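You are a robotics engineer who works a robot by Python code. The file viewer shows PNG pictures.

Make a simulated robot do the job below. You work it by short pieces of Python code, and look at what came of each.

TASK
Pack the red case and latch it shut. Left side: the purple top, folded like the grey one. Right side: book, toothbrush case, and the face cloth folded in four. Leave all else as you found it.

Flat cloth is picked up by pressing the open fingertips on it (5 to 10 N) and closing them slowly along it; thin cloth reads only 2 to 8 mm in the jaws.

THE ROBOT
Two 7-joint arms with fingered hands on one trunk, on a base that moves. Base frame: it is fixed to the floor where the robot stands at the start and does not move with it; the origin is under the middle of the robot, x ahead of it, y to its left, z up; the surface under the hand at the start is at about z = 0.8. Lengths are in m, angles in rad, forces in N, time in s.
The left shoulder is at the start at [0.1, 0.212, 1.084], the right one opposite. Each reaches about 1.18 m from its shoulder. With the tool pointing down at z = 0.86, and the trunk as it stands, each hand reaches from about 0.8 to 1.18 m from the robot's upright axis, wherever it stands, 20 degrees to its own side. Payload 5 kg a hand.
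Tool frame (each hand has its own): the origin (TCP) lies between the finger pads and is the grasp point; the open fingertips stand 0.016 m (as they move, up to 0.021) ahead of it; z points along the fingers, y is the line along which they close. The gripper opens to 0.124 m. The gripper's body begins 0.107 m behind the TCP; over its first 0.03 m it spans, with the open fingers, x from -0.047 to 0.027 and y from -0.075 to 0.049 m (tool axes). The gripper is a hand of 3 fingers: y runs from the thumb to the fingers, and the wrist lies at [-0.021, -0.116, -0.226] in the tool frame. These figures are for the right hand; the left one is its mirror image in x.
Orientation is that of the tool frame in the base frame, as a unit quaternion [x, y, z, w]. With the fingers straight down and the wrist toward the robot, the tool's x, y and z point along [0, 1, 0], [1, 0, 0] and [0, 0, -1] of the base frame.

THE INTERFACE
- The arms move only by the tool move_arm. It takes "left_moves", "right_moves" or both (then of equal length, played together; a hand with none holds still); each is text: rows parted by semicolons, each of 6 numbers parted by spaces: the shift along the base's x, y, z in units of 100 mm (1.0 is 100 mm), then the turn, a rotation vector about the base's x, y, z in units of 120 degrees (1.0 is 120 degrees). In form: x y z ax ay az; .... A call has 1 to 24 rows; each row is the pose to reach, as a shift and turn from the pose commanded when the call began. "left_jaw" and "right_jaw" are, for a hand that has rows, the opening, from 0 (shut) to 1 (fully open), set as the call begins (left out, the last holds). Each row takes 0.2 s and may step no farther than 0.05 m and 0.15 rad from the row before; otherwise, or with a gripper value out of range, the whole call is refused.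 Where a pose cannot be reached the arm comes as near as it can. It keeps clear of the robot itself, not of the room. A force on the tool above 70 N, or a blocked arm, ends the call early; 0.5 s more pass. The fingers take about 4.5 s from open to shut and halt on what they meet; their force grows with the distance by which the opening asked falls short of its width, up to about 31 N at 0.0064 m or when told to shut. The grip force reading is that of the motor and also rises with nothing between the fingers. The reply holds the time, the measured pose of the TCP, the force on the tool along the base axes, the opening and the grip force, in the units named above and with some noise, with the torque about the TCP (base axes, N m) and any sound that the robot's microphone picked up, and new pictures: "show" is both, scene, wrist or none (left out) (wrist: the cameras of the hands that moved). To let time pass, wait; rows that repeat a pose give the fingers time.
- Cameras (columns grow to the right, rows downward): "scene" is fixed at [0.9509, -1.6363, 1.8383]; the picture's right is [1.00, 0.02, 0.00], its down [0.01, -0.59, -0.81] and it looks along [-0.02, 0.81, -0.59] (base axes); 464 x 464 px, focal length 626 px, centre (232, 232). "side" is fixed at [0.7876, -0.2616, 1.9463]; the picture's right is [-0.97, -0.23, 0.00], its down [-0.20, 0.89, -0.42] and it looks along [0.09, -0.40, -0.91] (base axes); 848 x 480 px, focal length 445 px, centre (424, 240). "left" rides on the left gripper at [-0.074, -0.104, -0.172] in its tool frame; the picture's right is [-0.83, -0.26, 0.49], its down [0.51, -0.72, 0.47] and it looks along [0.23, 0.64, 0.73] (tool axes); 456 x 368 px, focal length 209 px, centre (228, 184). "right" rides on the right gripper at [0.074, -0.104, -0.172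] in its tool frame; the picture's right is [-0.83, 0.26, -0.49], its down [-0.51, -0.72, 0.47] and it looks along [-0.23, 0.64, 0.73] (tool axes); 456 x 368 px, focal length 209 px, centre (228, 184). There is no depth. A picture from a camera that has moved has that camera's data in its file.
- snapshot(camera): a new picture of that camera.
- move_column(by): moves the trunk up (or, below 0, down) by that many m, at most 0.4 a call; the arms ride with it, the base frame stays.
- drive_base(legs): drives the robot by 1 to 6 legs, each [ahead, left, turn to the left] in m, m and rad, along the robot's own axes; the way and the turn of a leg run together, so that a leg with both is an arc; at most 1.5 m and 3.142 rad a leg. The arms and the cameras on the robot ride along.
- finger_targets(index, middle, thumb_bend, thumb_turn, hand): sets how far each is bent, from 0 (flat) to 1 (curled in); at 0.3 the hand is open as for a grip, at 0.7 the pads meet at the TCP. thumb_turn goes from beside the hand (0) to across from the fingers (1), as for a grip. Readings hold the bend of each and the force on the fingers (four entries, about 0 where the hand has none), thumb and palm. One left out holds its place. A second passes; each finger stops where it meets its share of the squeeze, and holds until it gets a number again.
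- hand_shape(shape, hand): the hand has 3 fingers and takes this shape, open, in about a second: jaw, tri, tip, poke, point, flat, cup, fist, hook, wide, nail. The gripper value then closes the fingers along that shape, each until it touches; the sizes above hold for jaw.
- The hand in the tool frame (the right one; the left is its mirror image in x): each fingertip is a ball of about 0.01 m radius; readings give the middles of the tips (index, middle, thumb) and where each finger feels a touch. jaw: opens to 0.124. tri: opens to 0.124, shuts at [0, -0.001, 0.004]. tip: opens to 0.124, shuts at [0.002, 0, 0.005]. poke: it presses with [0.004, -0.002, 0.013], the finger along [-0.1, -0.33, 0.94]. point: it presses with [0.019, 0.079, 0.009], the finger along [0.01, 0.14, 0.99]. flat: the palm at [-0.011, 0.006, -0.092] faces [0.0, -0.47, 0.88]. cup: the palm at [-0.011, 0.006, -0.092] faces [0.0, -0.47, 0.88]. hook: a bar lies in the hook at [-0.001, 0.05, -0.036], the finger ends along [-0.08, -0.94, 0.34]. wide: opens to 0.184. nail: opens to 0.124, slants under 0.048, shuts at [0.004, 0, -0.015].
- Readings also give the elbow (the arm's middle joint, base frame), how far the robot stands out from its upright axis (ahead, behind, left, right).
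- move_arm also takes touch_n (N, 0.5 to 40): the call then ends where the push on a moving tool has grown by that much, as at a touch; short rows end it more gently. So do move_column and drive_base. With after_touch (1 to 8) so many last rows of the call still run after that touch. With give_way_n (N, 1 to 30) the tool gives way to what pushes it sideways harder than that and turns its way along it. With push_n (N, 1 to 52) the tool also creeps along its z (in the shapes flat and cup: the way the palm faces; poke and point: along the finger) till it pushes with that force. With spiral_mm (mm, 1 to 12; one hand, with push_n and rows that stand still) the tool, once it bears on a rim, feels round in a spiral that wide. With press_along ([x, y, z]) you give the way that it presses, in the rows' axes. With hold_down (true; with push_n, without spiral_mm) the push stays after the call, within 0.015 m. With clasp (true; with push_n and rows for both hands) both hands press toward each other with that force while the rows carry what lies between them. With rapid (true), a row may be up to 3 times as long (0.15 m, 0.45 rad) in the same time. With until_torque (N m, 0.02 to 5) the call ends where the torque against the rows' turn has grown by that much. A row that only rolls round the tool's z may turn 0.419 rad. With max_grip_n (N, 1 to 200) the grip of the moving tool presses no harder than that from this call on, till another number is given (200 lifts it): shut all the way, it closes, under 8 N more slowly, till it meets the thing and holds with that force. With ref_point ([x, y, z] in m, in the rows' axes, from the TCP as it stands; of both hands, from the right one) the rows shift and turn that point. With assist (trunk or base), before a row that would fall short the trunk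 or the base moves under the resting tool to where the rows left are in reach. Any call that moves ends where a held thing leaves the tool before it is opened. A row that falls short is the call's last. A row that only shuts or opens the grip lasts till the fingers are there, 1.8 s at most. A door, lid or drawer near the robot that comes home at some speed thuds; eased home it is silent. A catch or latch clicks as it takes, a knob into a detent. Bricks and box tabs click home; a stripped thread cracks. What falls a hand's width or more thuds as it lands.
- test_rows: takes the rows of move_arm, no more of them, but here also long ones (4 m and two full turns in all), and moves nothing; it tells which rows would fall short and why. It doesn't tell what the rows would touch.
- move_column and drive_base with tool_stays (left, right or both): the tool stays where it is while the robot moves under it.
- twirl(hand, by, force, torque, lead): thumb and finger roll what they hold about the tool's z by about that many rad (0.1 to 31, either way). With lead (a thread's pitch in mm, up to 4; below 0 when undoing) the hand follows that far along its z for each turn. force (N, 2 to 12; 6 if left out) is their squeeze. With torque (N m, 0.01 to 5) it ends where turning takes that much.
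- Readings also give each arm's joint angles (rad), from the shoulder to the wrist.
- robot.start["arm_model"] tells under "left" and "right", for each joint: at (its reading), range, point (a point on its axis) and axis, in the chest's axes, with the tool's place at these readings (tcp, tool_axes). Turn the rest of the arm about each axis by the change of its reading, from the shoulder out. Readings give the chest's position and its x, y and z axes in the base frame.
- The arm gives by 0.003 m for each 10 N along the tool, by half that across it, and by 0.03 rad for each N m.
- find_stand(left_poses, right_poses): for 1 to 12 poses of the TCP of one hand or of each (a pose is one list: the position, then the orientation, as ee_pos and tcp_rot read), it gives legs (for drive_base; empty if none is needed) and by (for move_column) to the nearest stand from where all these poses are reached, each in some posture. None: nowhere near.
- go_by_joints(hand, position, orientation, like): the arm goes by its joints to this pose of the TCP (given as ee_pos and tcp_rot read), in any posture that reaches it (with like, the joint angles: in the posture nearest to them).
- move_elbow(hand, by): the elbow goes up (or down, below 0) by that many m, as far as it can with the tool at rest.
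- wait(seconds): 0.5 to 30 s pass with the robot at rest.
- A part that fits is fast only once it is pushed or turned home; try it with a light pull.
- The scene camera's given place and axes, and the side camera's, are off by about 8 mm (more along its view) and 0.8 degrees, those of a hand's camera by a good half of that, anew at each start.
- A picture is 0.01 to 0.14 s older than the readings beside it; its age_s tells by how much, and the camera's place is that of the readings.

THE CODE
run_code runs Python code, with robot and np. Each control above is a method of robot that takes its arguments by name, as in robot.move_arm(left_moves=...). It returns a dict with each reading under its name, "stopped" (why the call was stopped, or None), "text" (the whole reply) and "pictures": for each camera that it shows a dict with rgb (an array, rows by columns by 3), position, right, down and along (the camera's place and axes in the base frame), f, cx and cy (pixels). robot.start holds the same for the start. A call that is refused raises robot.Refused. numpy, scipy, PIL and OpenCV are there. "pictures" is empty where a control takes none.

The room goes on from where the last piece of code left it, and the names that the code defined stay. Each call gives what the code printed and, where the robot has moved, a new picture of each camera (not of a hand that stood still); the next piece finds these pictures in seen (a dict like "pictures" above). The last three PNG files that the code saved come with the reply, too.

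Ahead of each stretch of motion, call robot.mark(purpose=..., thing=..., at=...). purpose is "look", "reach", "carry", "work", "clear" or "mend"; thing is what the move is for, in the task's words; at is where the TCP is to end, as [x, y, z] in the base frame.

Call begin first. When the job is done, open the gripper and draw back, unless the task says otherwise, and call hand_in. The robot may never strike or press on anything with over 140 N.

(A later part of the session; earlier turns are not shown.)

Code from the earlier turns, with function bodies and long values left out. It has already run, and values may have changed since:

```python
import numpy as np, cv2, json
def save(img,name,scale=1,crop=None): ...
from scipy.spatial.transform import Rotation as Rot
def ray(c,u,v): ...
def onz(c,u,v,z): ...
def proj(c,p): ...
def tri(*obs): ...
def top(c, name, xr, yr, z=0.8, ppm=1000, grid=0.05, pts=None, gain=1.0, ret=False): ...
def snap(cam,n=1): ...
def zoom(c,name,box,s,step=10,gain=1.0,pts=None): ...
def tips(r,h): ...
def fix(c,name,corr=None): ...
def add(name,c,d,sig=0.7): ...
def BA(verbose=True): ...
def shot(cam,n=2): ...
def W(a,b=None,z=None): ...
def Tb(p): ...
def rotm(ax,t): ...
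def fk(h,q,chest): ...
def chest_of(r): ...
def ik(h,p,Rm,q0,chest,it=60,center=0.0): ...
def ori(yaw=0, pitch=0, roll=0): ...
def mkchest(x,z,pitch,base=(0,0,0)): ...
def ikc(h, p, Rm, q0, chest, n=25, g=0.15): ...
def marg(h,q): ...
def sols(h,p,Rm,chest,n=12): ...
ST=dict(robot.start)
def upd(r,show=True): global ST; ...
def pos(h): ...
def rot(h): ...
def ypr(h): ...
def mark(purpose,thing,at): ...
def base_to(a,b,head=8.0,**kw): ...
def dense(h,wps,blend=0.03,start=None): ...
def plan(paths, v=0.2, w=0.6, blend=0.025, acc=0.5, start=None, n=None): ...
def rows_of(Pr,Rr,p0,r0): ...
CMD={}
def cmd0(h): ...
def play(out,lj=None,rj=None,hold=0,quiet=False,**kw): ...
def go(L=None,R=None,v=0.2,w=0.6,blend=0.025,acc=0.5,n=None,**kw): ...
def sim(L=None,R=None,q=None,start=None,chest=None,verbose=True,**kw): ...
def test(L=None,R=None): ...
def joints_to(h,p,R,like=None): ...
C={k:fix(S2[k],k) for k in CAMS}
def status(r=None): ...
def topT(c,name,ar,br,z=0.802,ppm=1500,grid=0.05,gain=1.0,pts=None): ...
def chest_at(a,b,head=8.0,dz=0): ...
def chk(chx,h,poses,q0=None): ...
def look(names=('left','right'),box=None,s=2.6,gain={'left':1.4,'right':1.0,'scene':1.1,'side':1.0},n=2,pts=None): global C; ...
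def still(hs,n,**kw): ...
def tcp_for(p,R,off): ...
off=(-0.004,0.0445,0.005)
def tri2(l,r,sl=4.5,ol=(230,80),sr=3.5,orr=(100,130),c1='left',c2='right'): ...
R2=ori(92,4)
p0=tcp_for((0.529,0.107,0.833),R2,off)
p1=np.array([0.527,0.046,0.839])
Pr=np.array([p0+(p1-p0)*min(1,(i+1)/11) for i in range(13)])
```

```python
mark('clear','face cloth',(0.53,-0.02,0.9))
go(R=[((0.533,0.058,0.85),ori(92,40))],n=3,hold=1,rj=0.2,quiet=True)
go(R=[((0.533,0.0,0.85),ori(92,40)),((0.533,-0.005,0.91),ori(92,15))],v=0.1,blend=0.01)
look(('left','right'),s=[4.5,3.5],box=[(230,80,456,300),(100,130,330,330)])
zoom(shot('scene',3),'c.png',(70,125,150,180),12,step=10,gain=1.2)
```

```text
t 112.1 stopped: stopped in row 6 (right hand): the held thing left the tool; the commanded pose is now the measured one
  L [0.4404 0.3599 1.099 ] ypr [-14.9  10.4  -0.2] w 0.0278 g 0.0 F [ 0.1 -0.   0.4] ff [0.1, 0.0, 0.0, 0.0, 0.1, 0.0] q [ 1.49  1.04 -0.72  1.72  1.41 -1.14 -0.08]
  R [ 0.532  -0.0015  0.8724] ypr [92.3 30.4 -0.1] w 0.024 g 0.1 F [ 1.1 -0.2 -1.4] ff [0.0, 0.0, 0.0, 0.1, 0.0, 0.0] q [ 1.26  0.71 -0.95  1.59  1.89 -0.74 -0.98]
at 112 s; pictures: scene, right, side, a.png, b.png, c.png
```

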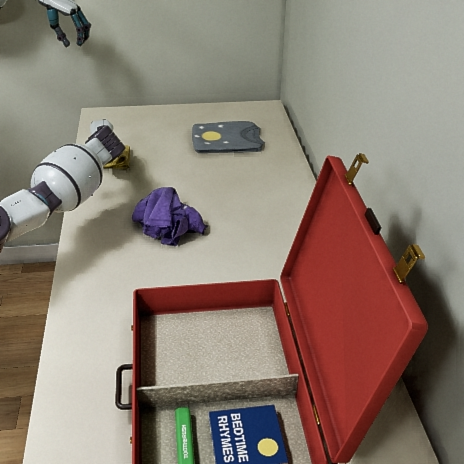

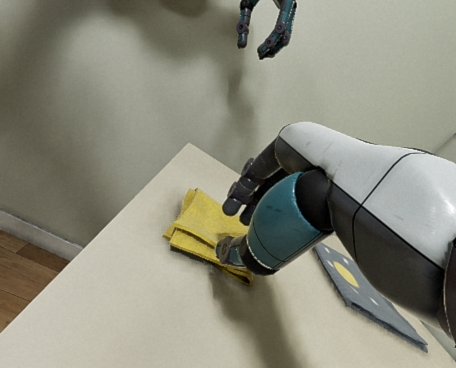

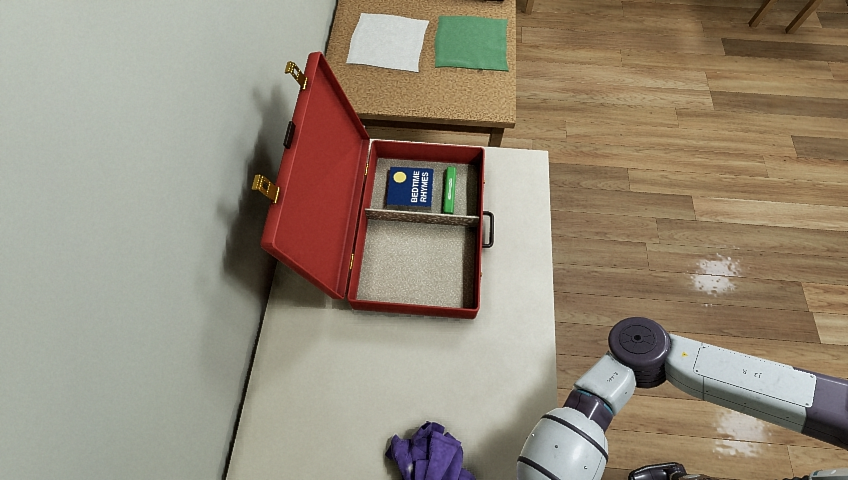

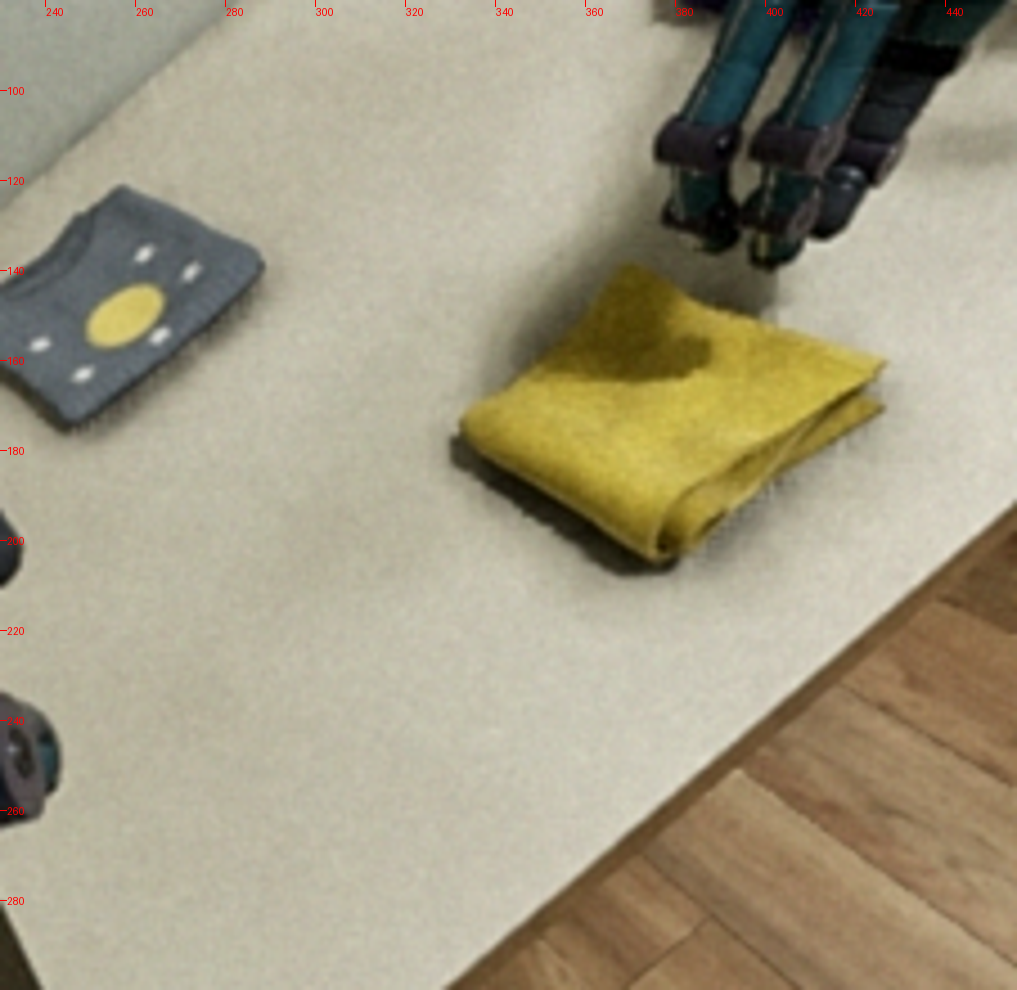

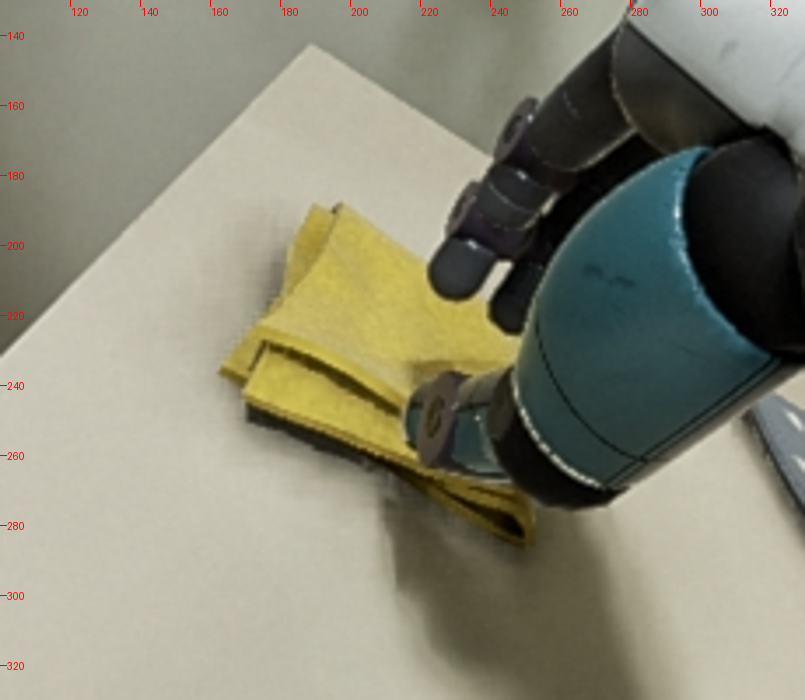

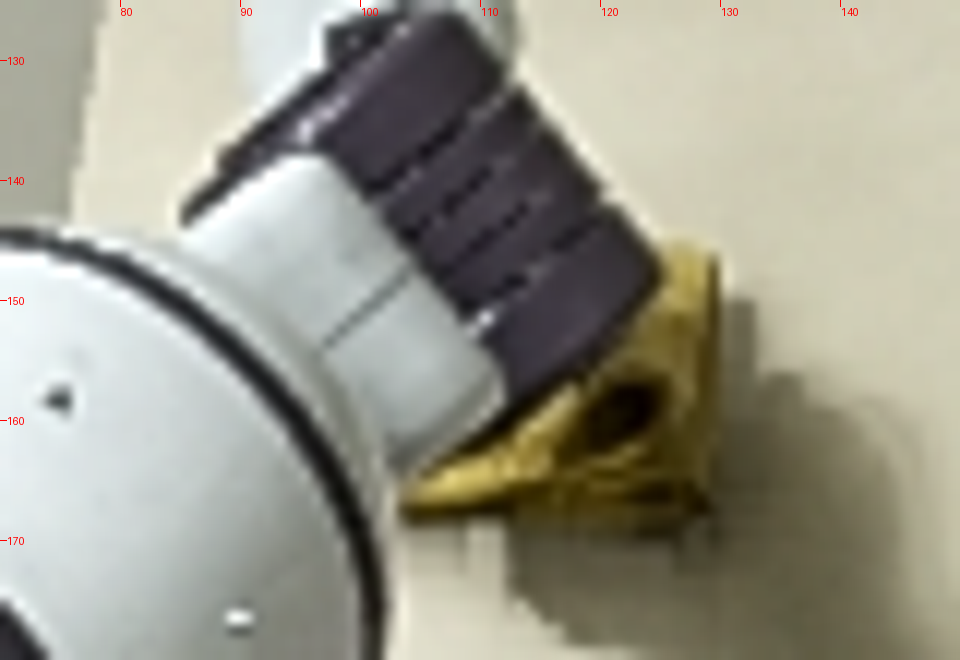

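```python
for n,o in dict(top=((886,362),(258,330)),base=((884,408),(220,372)),fold=((662,560),(338,205))).items(): print(n,tri2(*o))
print(Tb(onz(C['left'],230+462/4.5,80+425/4.5,0.818)),Tb(onz(C['left'],230+630/4.5,80+263/4.5,0.835)))
mark('reach','face cloth',(0.54,0.08,0.825))
go(R=[((0.536,0.03,0.89),ori(92,15)),((0.538,0.08,0.875),ori(92,1.5)),((0.538,0.08,0.834),ori(92,1.5))],v=0.12,rj=0.47,blend=0.012)
r=still(('right',),6,push_n=7)
look(('left','right'),s=[4.5,3.5],box=[(230,80,456,300),(100,130,330,330)])
```

```text
top (array([0.4831, 0.0213, 0.8283]), 0.001)
base (array([0.4803, 0.0253, 0.8035]), 0.0009)
fold (array([0.4881, 0.1454, 0.8247]), 0.0047)
[0.6069 0.1336 0.818 ] [0.603  0.0189 0.835 ]
t 114.3 stopped: None
  L [0.4402 0.3597 1.0997] ypr [-14.9  10.6  -0. ] w 0.0278 g 0.1 F [0.1 0.3 0.1] ff [0.0, 0.1, 0.0, 0.1, 0.1, 0.0] q [ 1.49  1.04 -0.72  1.72  1.41 -1.14 -0.08]
  R [0.5384 0.0796 0.8339] ypr [92.   1.6 -0.1] w 0.0551 g 0.0 F [0.6 0.3 0.8] ff [0.0, 0.0, 0.0, 0.1, 0.1, 0.0] q [ 1.58  0.48 -1.27  1.41  1.46 -0.97 -0.49]
t 116.0 stopped: None
  > left_mean force: [0.14, 0.16, 0.16]
  > right_mean force: [0.67, 0.06, 3.83]
  L [0.4396 0.3593 1.1001] ypr [-15.   10.6  -0. ] w 0.0278 g 0.0 F [0.3 0.2 0.2] ff [0.1, 0.1, 0.0, 0.0, 0.0, 0.1] q [ 1.49  1.04 -0.72  1.72  1.41 -1.14 -0.08]
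  R [0.5381 0.0802 0.8285] ypr [92.   1.7 -0.1] w 0.0575 g 0.0 F [ 0.5 -0.3  6.4] ff [0.1, 0.1, 0.0, 0.0, 0.1, 0.1] q [ 1.57  0.47 -1.27  1.4   1.46 -0.96 -0.5 ]
at 116 s; pictures: scene, right, side, a.png, b.png
```

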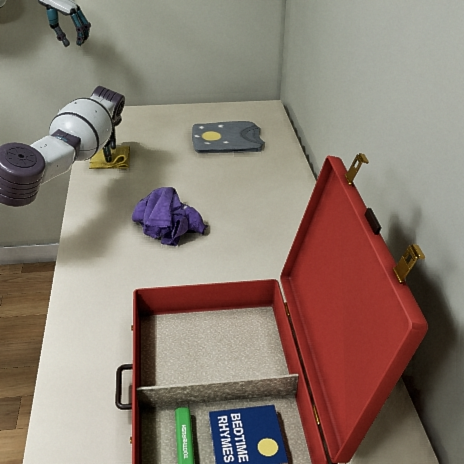

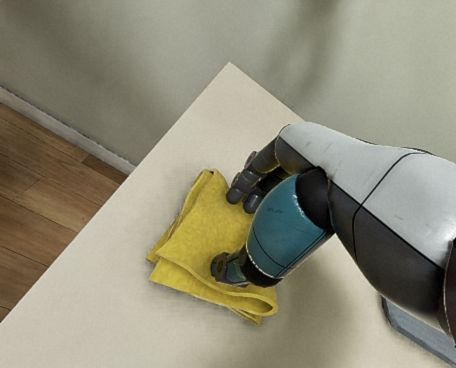

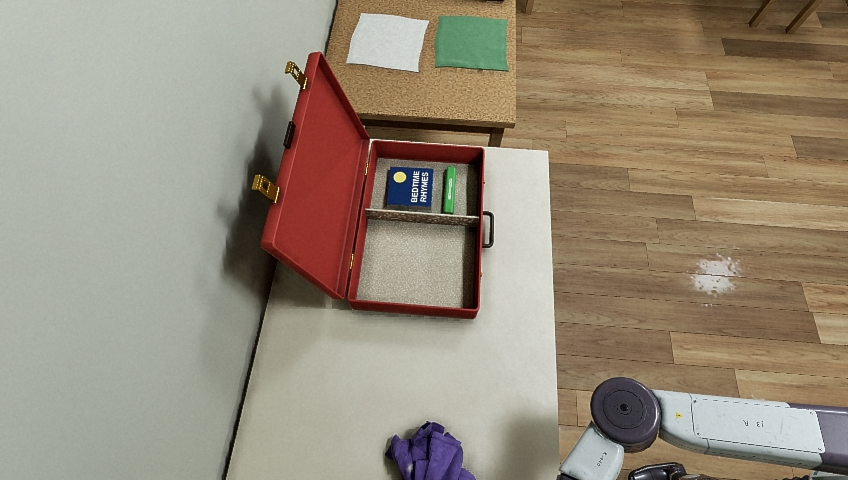

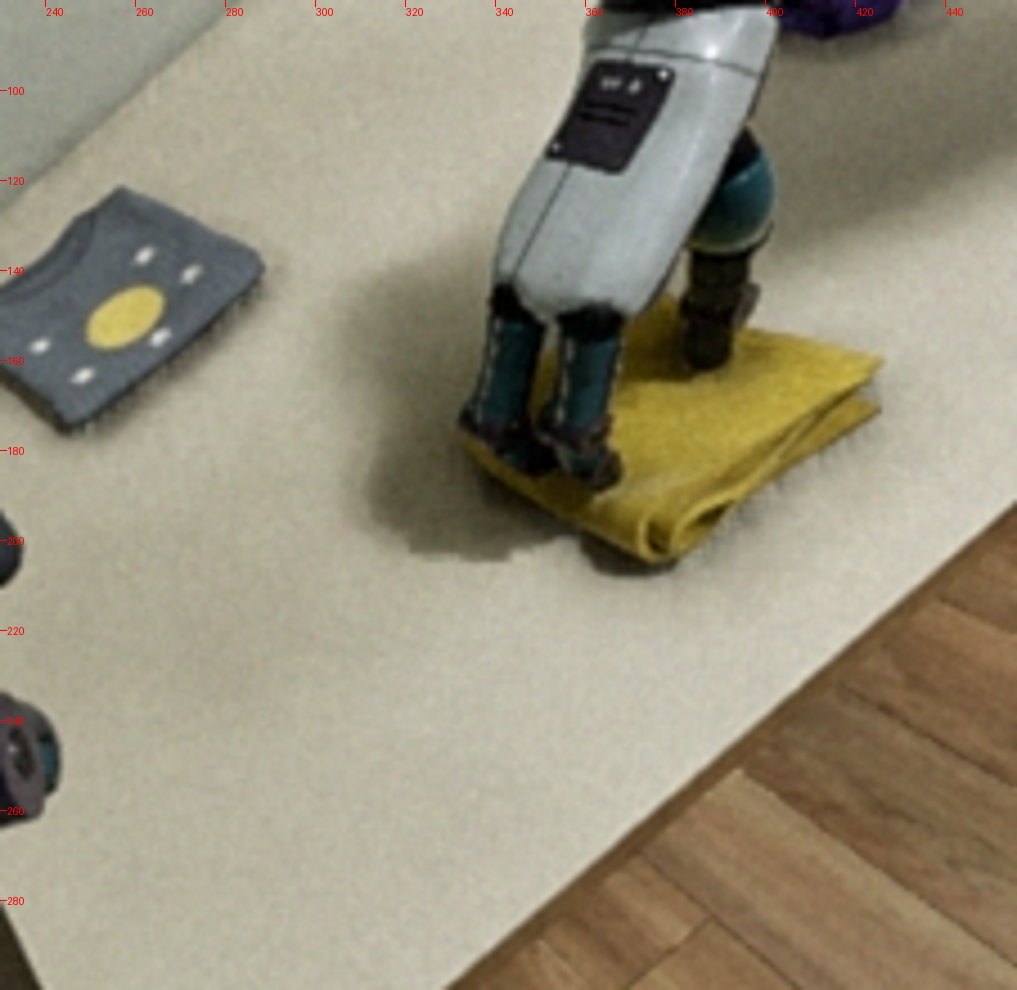

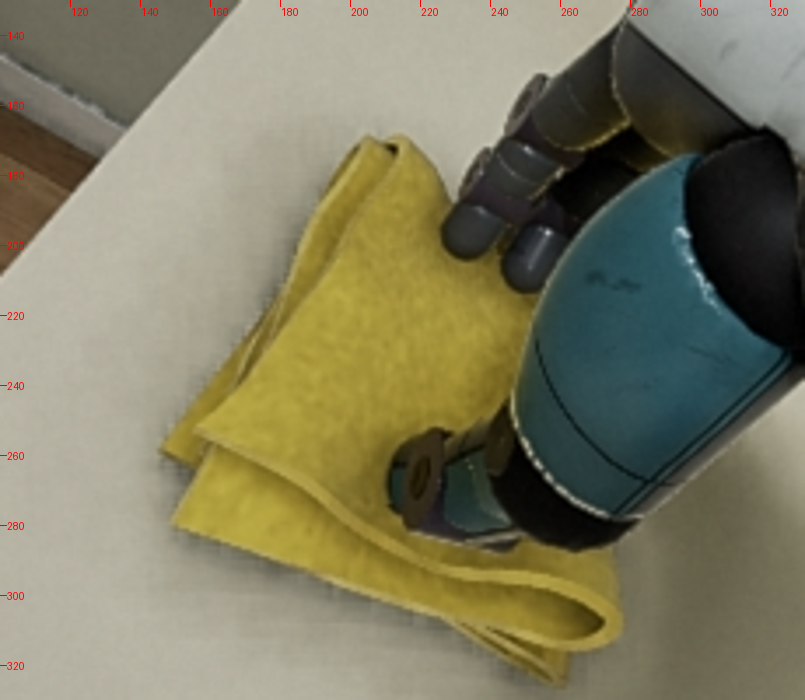

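```python
mark('carry','face cloth',(0.835,-1.036,0.86))
r=still(('right',),8,push_n=7,right_jaw=0)
go(R=[((0.538,0.08,0.885),ori(92,1.5))],v=0.07)
look(('left','right'),s=[4.5,3.5],box=[(230,80,456,300),(100,130,330,330)])
zoom(shot('scene',3),'c.png',(60,110,150,180),10,step=10,gain=1.2)
```

```text
t 120.3 stopped: None
  > left_mean force: [0.13, 0.17, 0.15]
  > right_mean force: [0.62, 1.01, 7.61]
  L [0.4396 0.3595 1.1001] ypr [-14.9  10.6  -0. ] w 0.0278 g 0.1 F [0.  0.2 0.1] ff [0.1, 0.0, 0.0, 0.0, 0.0, 0.0] q [ 1.49  1.04 -0.72  1.72  1.41 -1.14 -0.08]
  R [0.5383 0.081  0.8292] ypr [92.1  1.8 -0.2] w 0.0027 g 25.4 F [0.1 1.1 7.8] ff [0.0, 0.1, 0.0, 0.0, 0.0, 0.0] q [ 1.57  0.47 -1.27  1.4   1.46 -0.96 -0.5 ]
t 121.8 stopped: None
  L [0.4401 0.3595 1.0999] ypr [-14.9  10.6  -0. ] w 0.0278 g 0.1 F [0.1 0.1 0.1] ff [0.0, 0.0, 0.0, 0.0, 0.0, 0.0] q [ 1.49  1.04 -0.72  1.72  1.41 -1.14 -0.08]
  R [0.5374 0.0791 0.8813] ypr [92.   1.3  0. ] w 0.0 g 24.9 F [ 0.7  0.4 -0.2] ff [0.0, 0.0, 0.0, 0.1, 0.1, 0.0] q [ 1.62  0.48 -1.24  1.45  1.46 -1.03 -0.44]
at 122 s; pictures: scene, right, side, a.png, b.png, c.png
```

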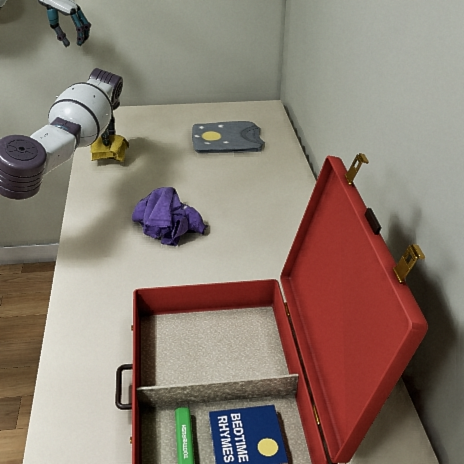

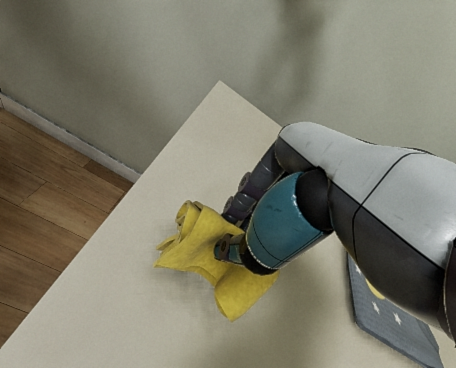

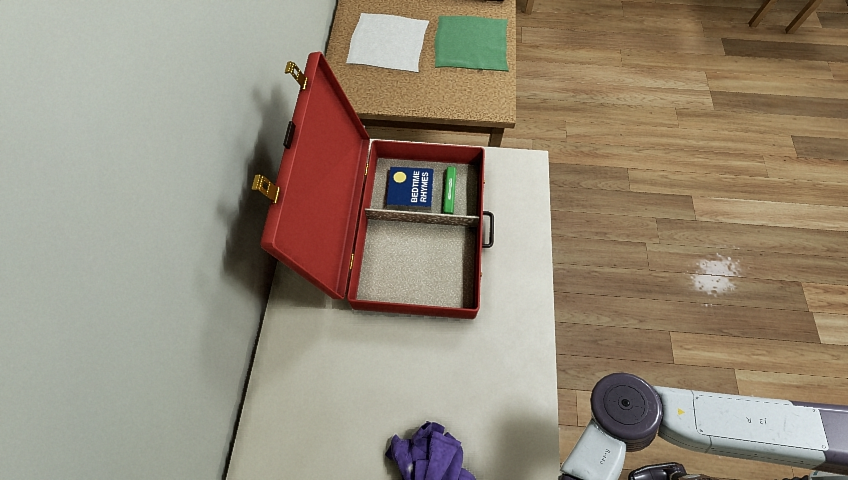

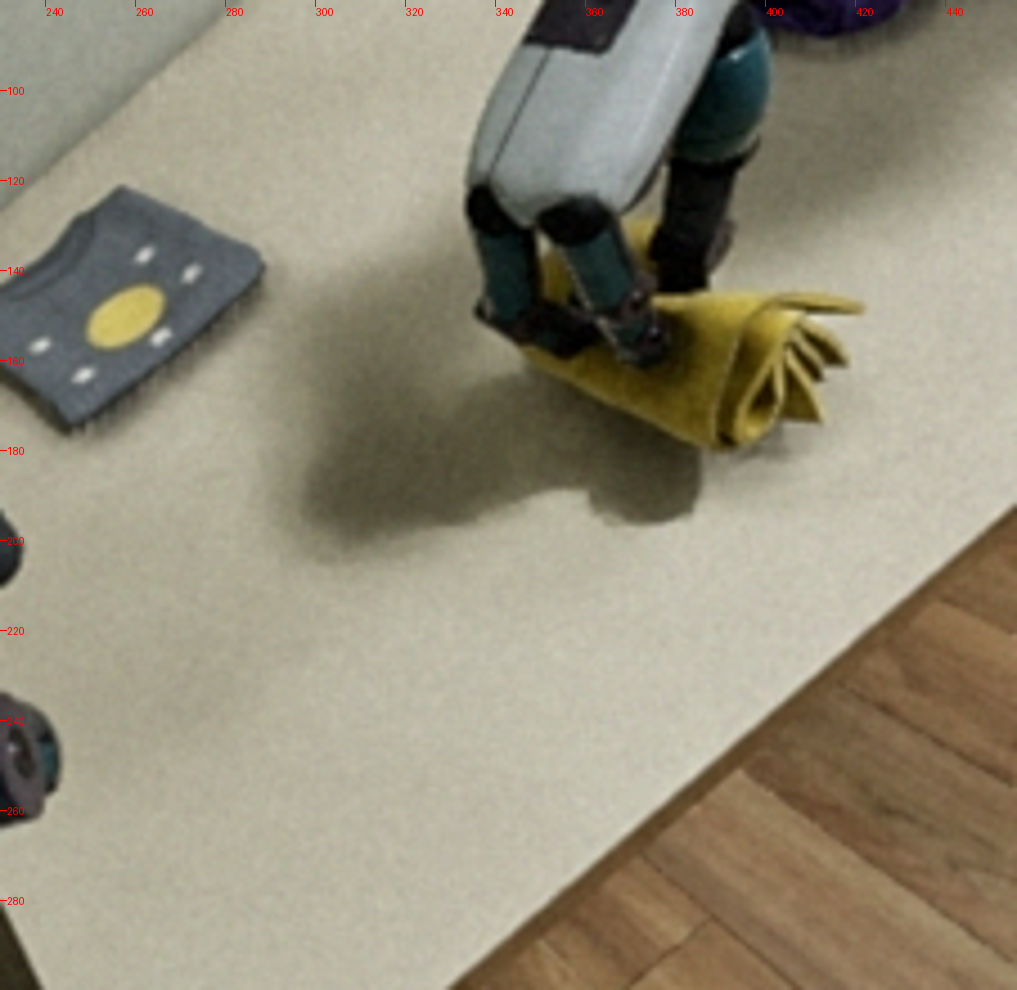

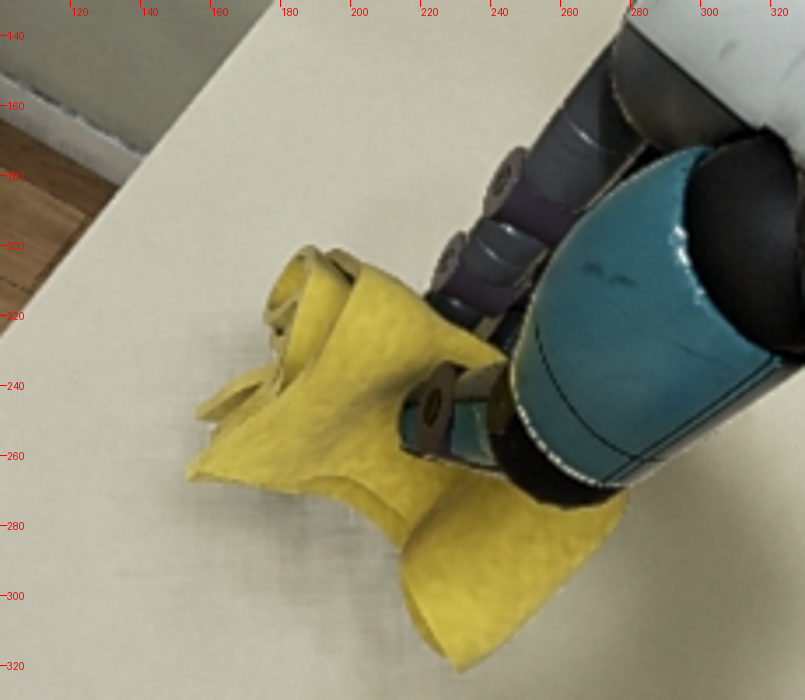

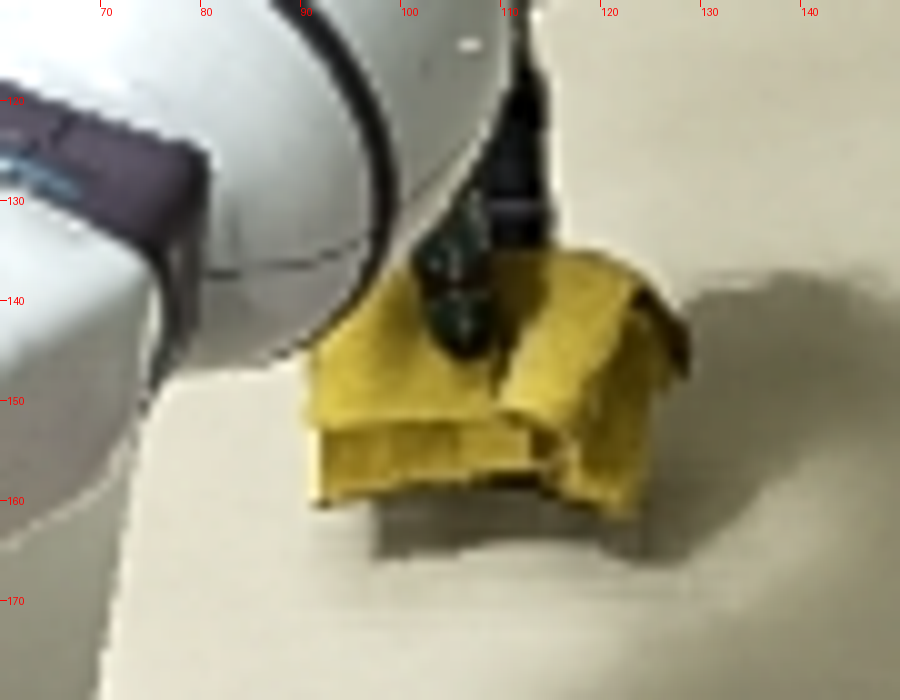

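```python
go(R=[((0.55,0.02,0.98),ori(75,0)),((0.60,-0.15,1.03),ori(45,0))],v=0.2,quiet=True)
base_to(-0.08,-0.38,8);CMD.clear()
print(Tb(list(ST['robot x, y, heading'][:2])+[0]),np.degrees(ST['robot x, y, heading'][2]))
wp=[((0.78,-0.98,1.02),ori(0,0)),((0.81,-1.036,0.93),ori(0,1.5))]
sim(R=wp);test(R=wp)
```

```text
t 127.7 stopped: None
  L [ 0.6828 -0.0524  1.0999] ypr [-33.8  10.4  -0. ] w 0.0278 g 0.0 F [0.2 0.1 0. ] ff [0.0, 0.1, 0.0, 0.1, 0.0, 0.0] q [ 1.49  1.04 -0.72  1.72  1.41 -1.14 -0.08]
  R [ 0.67   -0.587   1.0295] ypr [25.8  0.1  0.1] w 0.0 g 25.1 F [ 0.7 -0.6 -0.3] ff [0.0, 0.1, 0.1, 0.1, 0.1, 0.1] q [ 1.74  0.93 -1.18  1.84  1.18 -1.18  0.45]
[-0.1105 -0.3957  0.    ] 8.422479588423101
right rows 15 min margin 0.69 max err 0.000 q end [ 1.55  0.9  -0.8   0.89  1.21 -1.01 -0.17] elbow end [ 0.26 -0.96  1.12] elbow zmin 1.12
every row is in reach
right fingertips at the last pose, as now bent (base frame): [[0.945, -0.905, 0.926], [0.954, -0.93, 0.924], [0.922, -0.922, 0.925]]
at 128 s; pictures: scene, right, left, side
```

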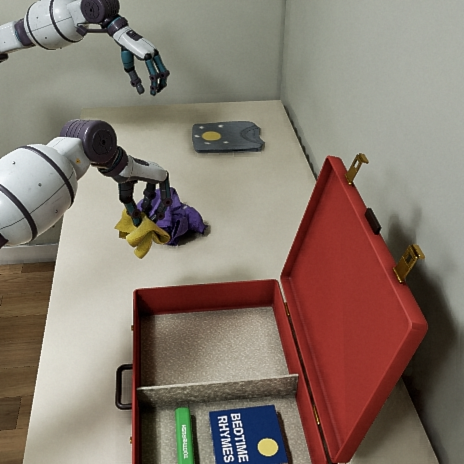

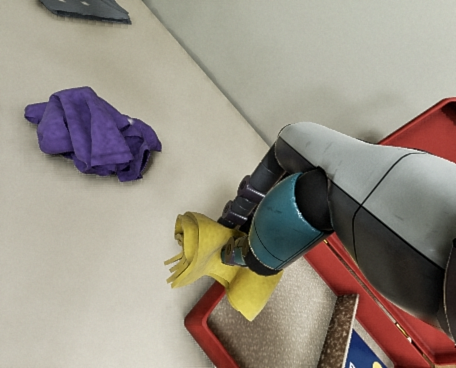

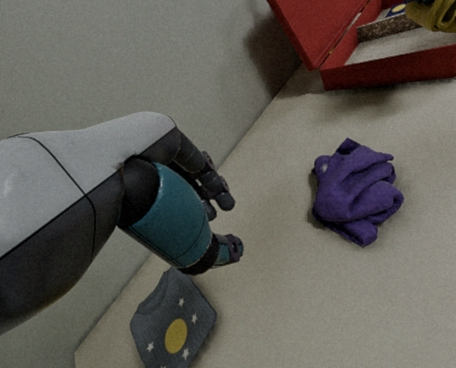

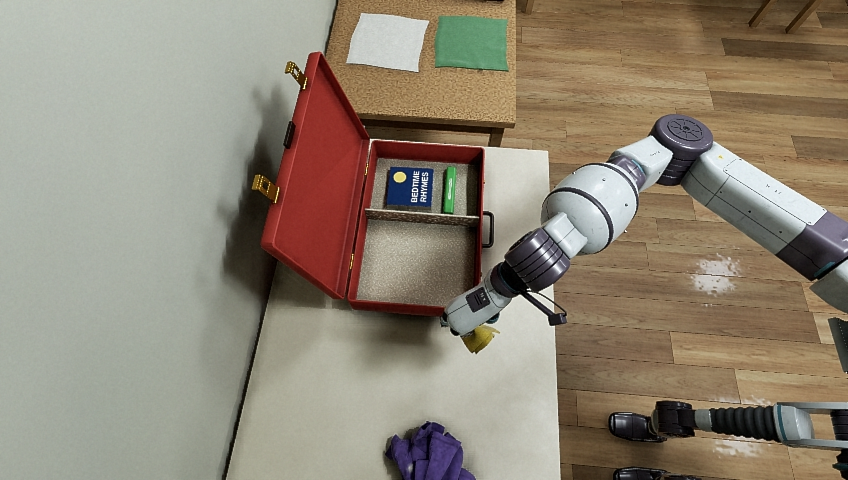

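```python
go(R=[((0.79,-1.0,1.02),ori(0,0)),((0.815,-1.036,0.905),ori(0,1.5))],v=0.22,quiet=True)
go(R=[((0.828,-1.036,0.885),ori(0,1.5)),((0.846,-1.036,0.872),ori(0,1.5))],v=0.05)
look(('right','side','scene'),s=[3.5,10,10],box=[(100,130,330,330),(360,130,490,230),(170,370,310,464)])
```

```text
t 133.5 stopped: None
  L [ 0.6825 -0.0514  1.0996] ypr [-33.8  10.5   0.1] w 0.0278 g 0.1 F [ 0.1  0.3 -0.2] ff [0.0, 0.0, 0.0, 0.0, 0.0, 0.1] q [ 1.49  1.04 -0.72  1.72  1.41 -1.14 -0.08]
  R [ 0.8463 -1.0349  0.8722] ypr [ 0.   1.3 -0.3] w 0.0 g 25.0 F [ 0.5 -0.3  1.5] ff [0.1, 0.0, 0.0, 0.0, 0.1, 0.0] q [ 1.67  0.78 -1.05  0.59  1.41 -0.86 -0.32]
at 133 s; pictures: scene, right, side, a.png, b.png, c.png
```

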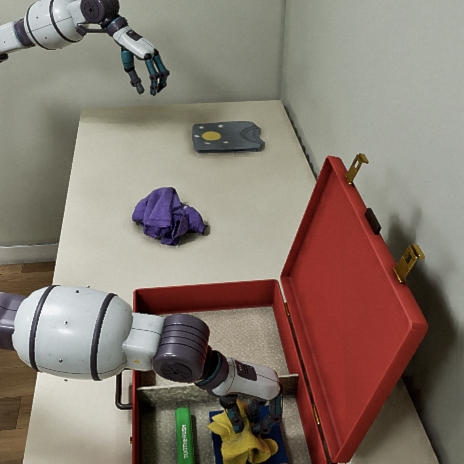

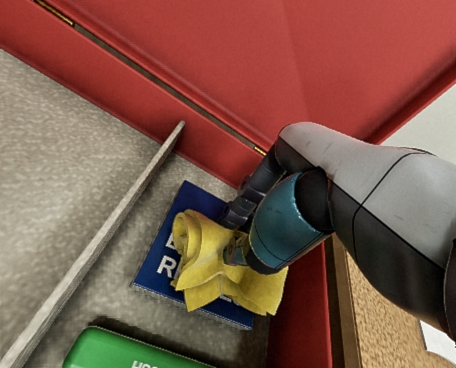

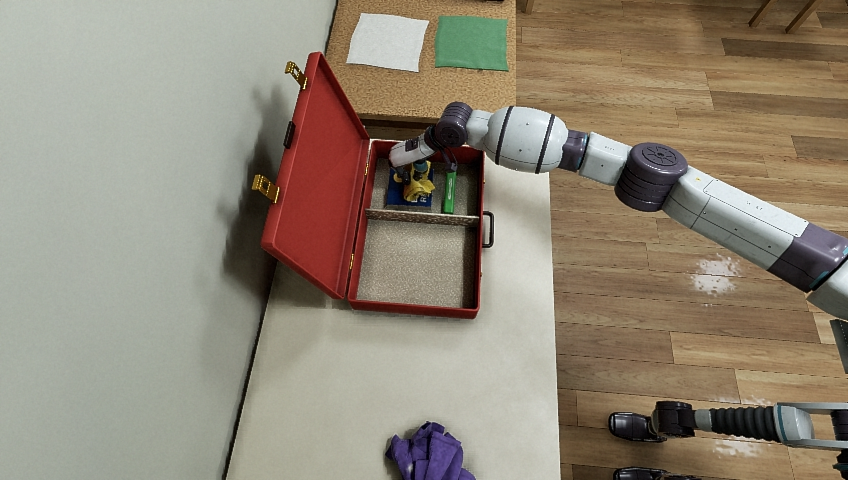

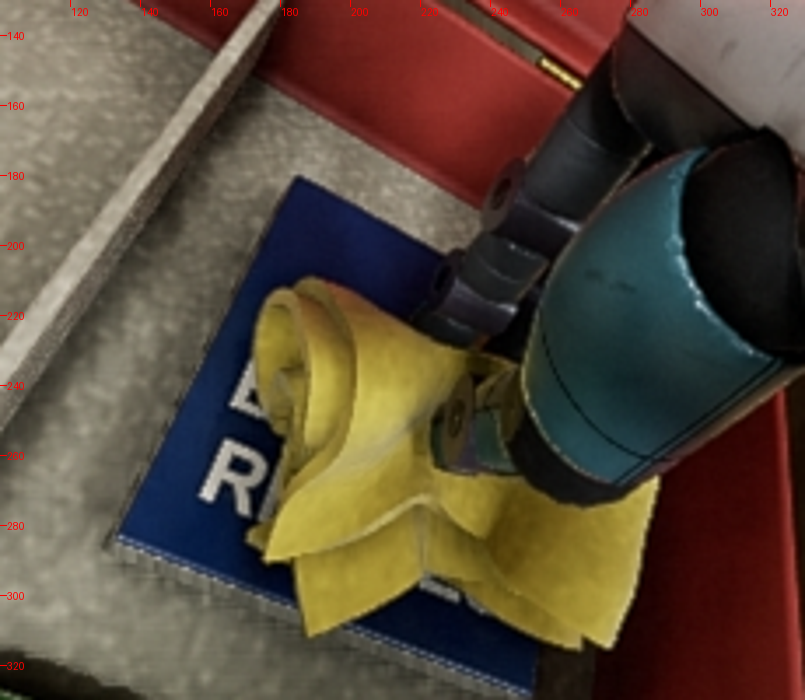

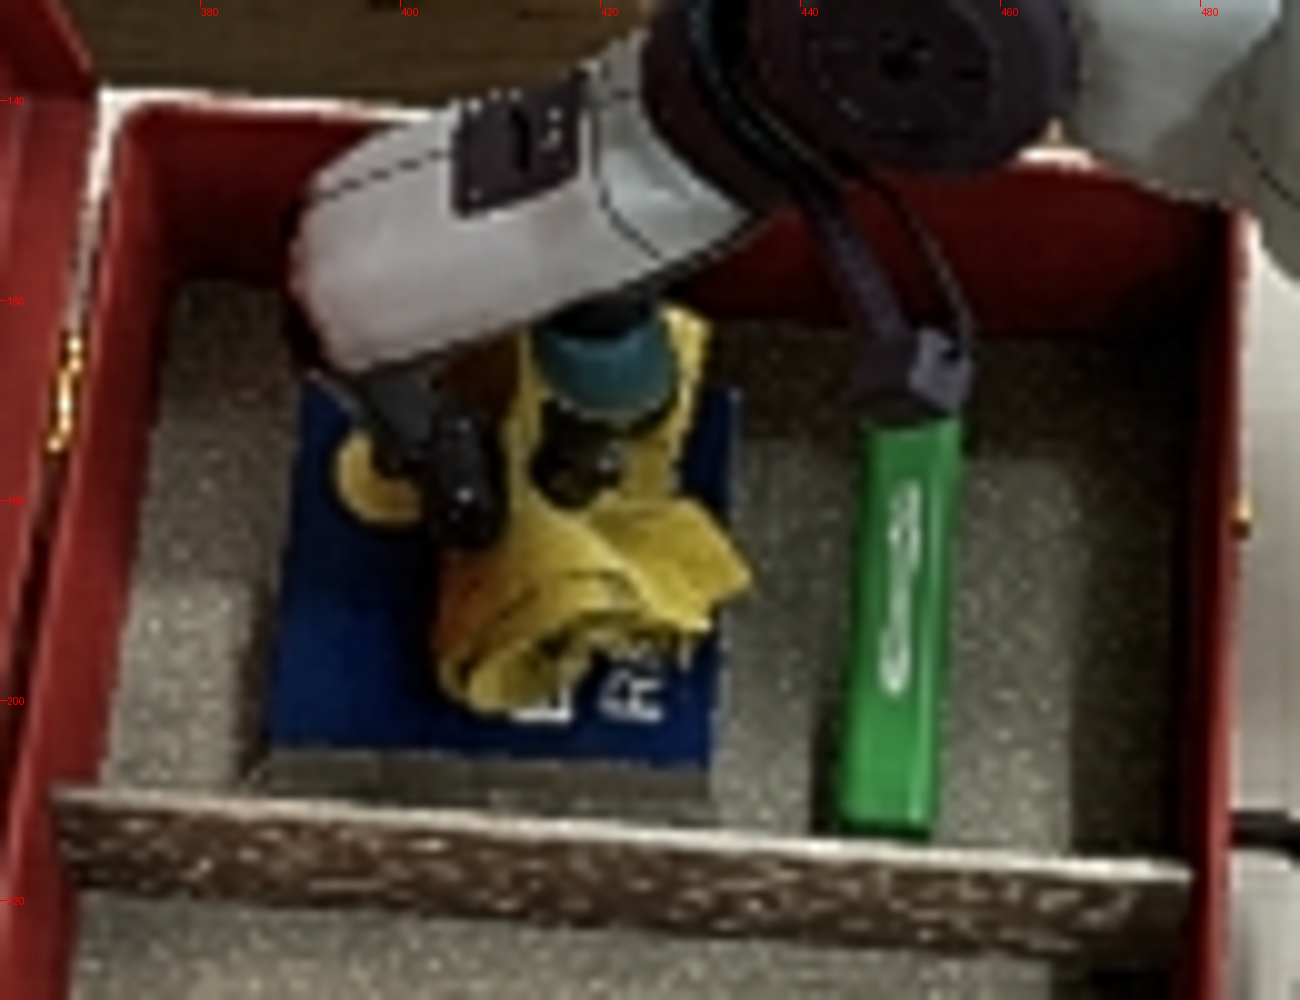

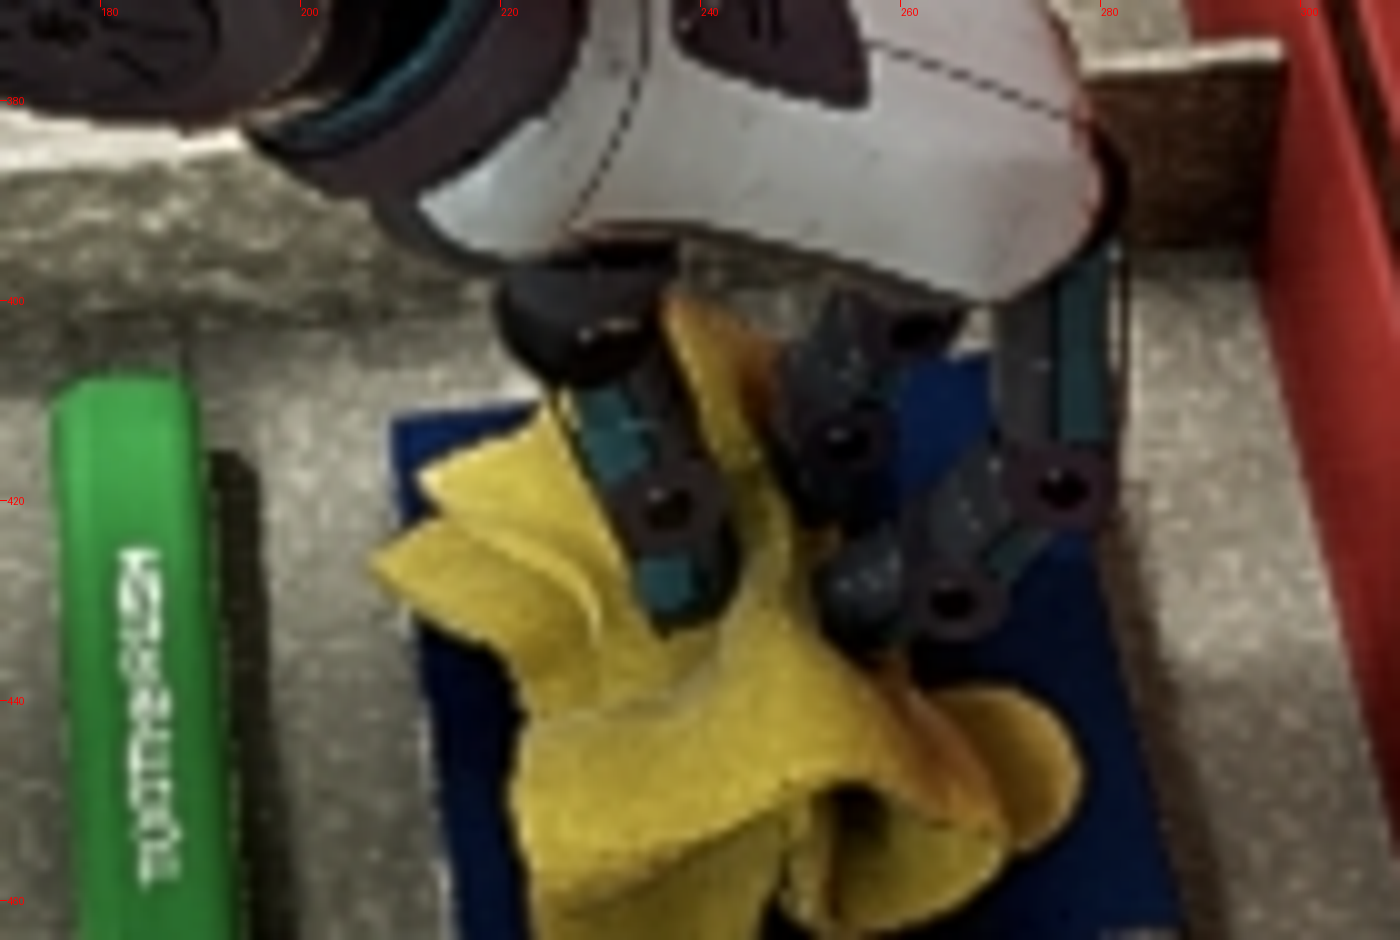

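```python
mark('clear','face cloth',(0.80,-1.0,0.98))
r=still(('right',),9,push_n=2.5,right_jaw=0.47)
p=pos('right')
go(R=[((p[0],p[1],0.95),ori(0,1.5)),((0.72,-0.80,1.05),ori(15,0))],v=0.18)
look(('right','side','scene'),s=[2.5,10,10],box=[(0,0,456,368),(360,130,490,230),(170,370,310,464)])
```

```text
t 136.3 stopped: None
  > left_mean force: [0.27, 0.27, -0.1]
  > right_mean force: [0.51, -0.11, 0.37]
  L [ 0.6826 -0.0515  1.0996] ypr [-33.8  10.5   0.1] w 0.0278 g 0.1 F [ 0.3  0.2 -0.1] ff [0.0, 0.0, 0.1, 0.1, 0.1, 0.1] q [ 1.49  1.04 -0.72  1.72  1.41 -1.14 -0.08]
  R [ 0.8464 -1.0351  0.865 ] ypr [-0.1  1.4 -0.2] w 0.0591 g 0.0 F [0.6 0.4 0.8] ff [0.0, 0.0, 0.0, 0.0, 0.0, 0.1] q [ 1.66  0.78 -1.04  0.58  1.41 -0.84 -0.32]
t 139.3 stopped: None
  L [ 0.6828 -0.0516  1.0995] ypr [-33.8  10.4  -0. ] w 0.0278 g 0.0 F [ 0.2 -0.   0. ] ff [0.1, 0.0, 0.2, 0.1, 0.0, 0.0] q [ 1.49  1.04 -0.72  1.72  1.41 -1.14 -0.08]
  R [ 0.72   -0.8001  1.0503] ypr [15.1 -0.1  0.1] w 0.0586 g 0.1 F [-0.  -0.1  0.3] ff [0.1, 0.0, 0.0, 0.0, 0.0, 0.0] q [ 1.72  1.08 -1.08  1.58  1.3  -1.15  0.21]
at 139 s; pictures: scene, right, side, a.png, b.png, c.png
```

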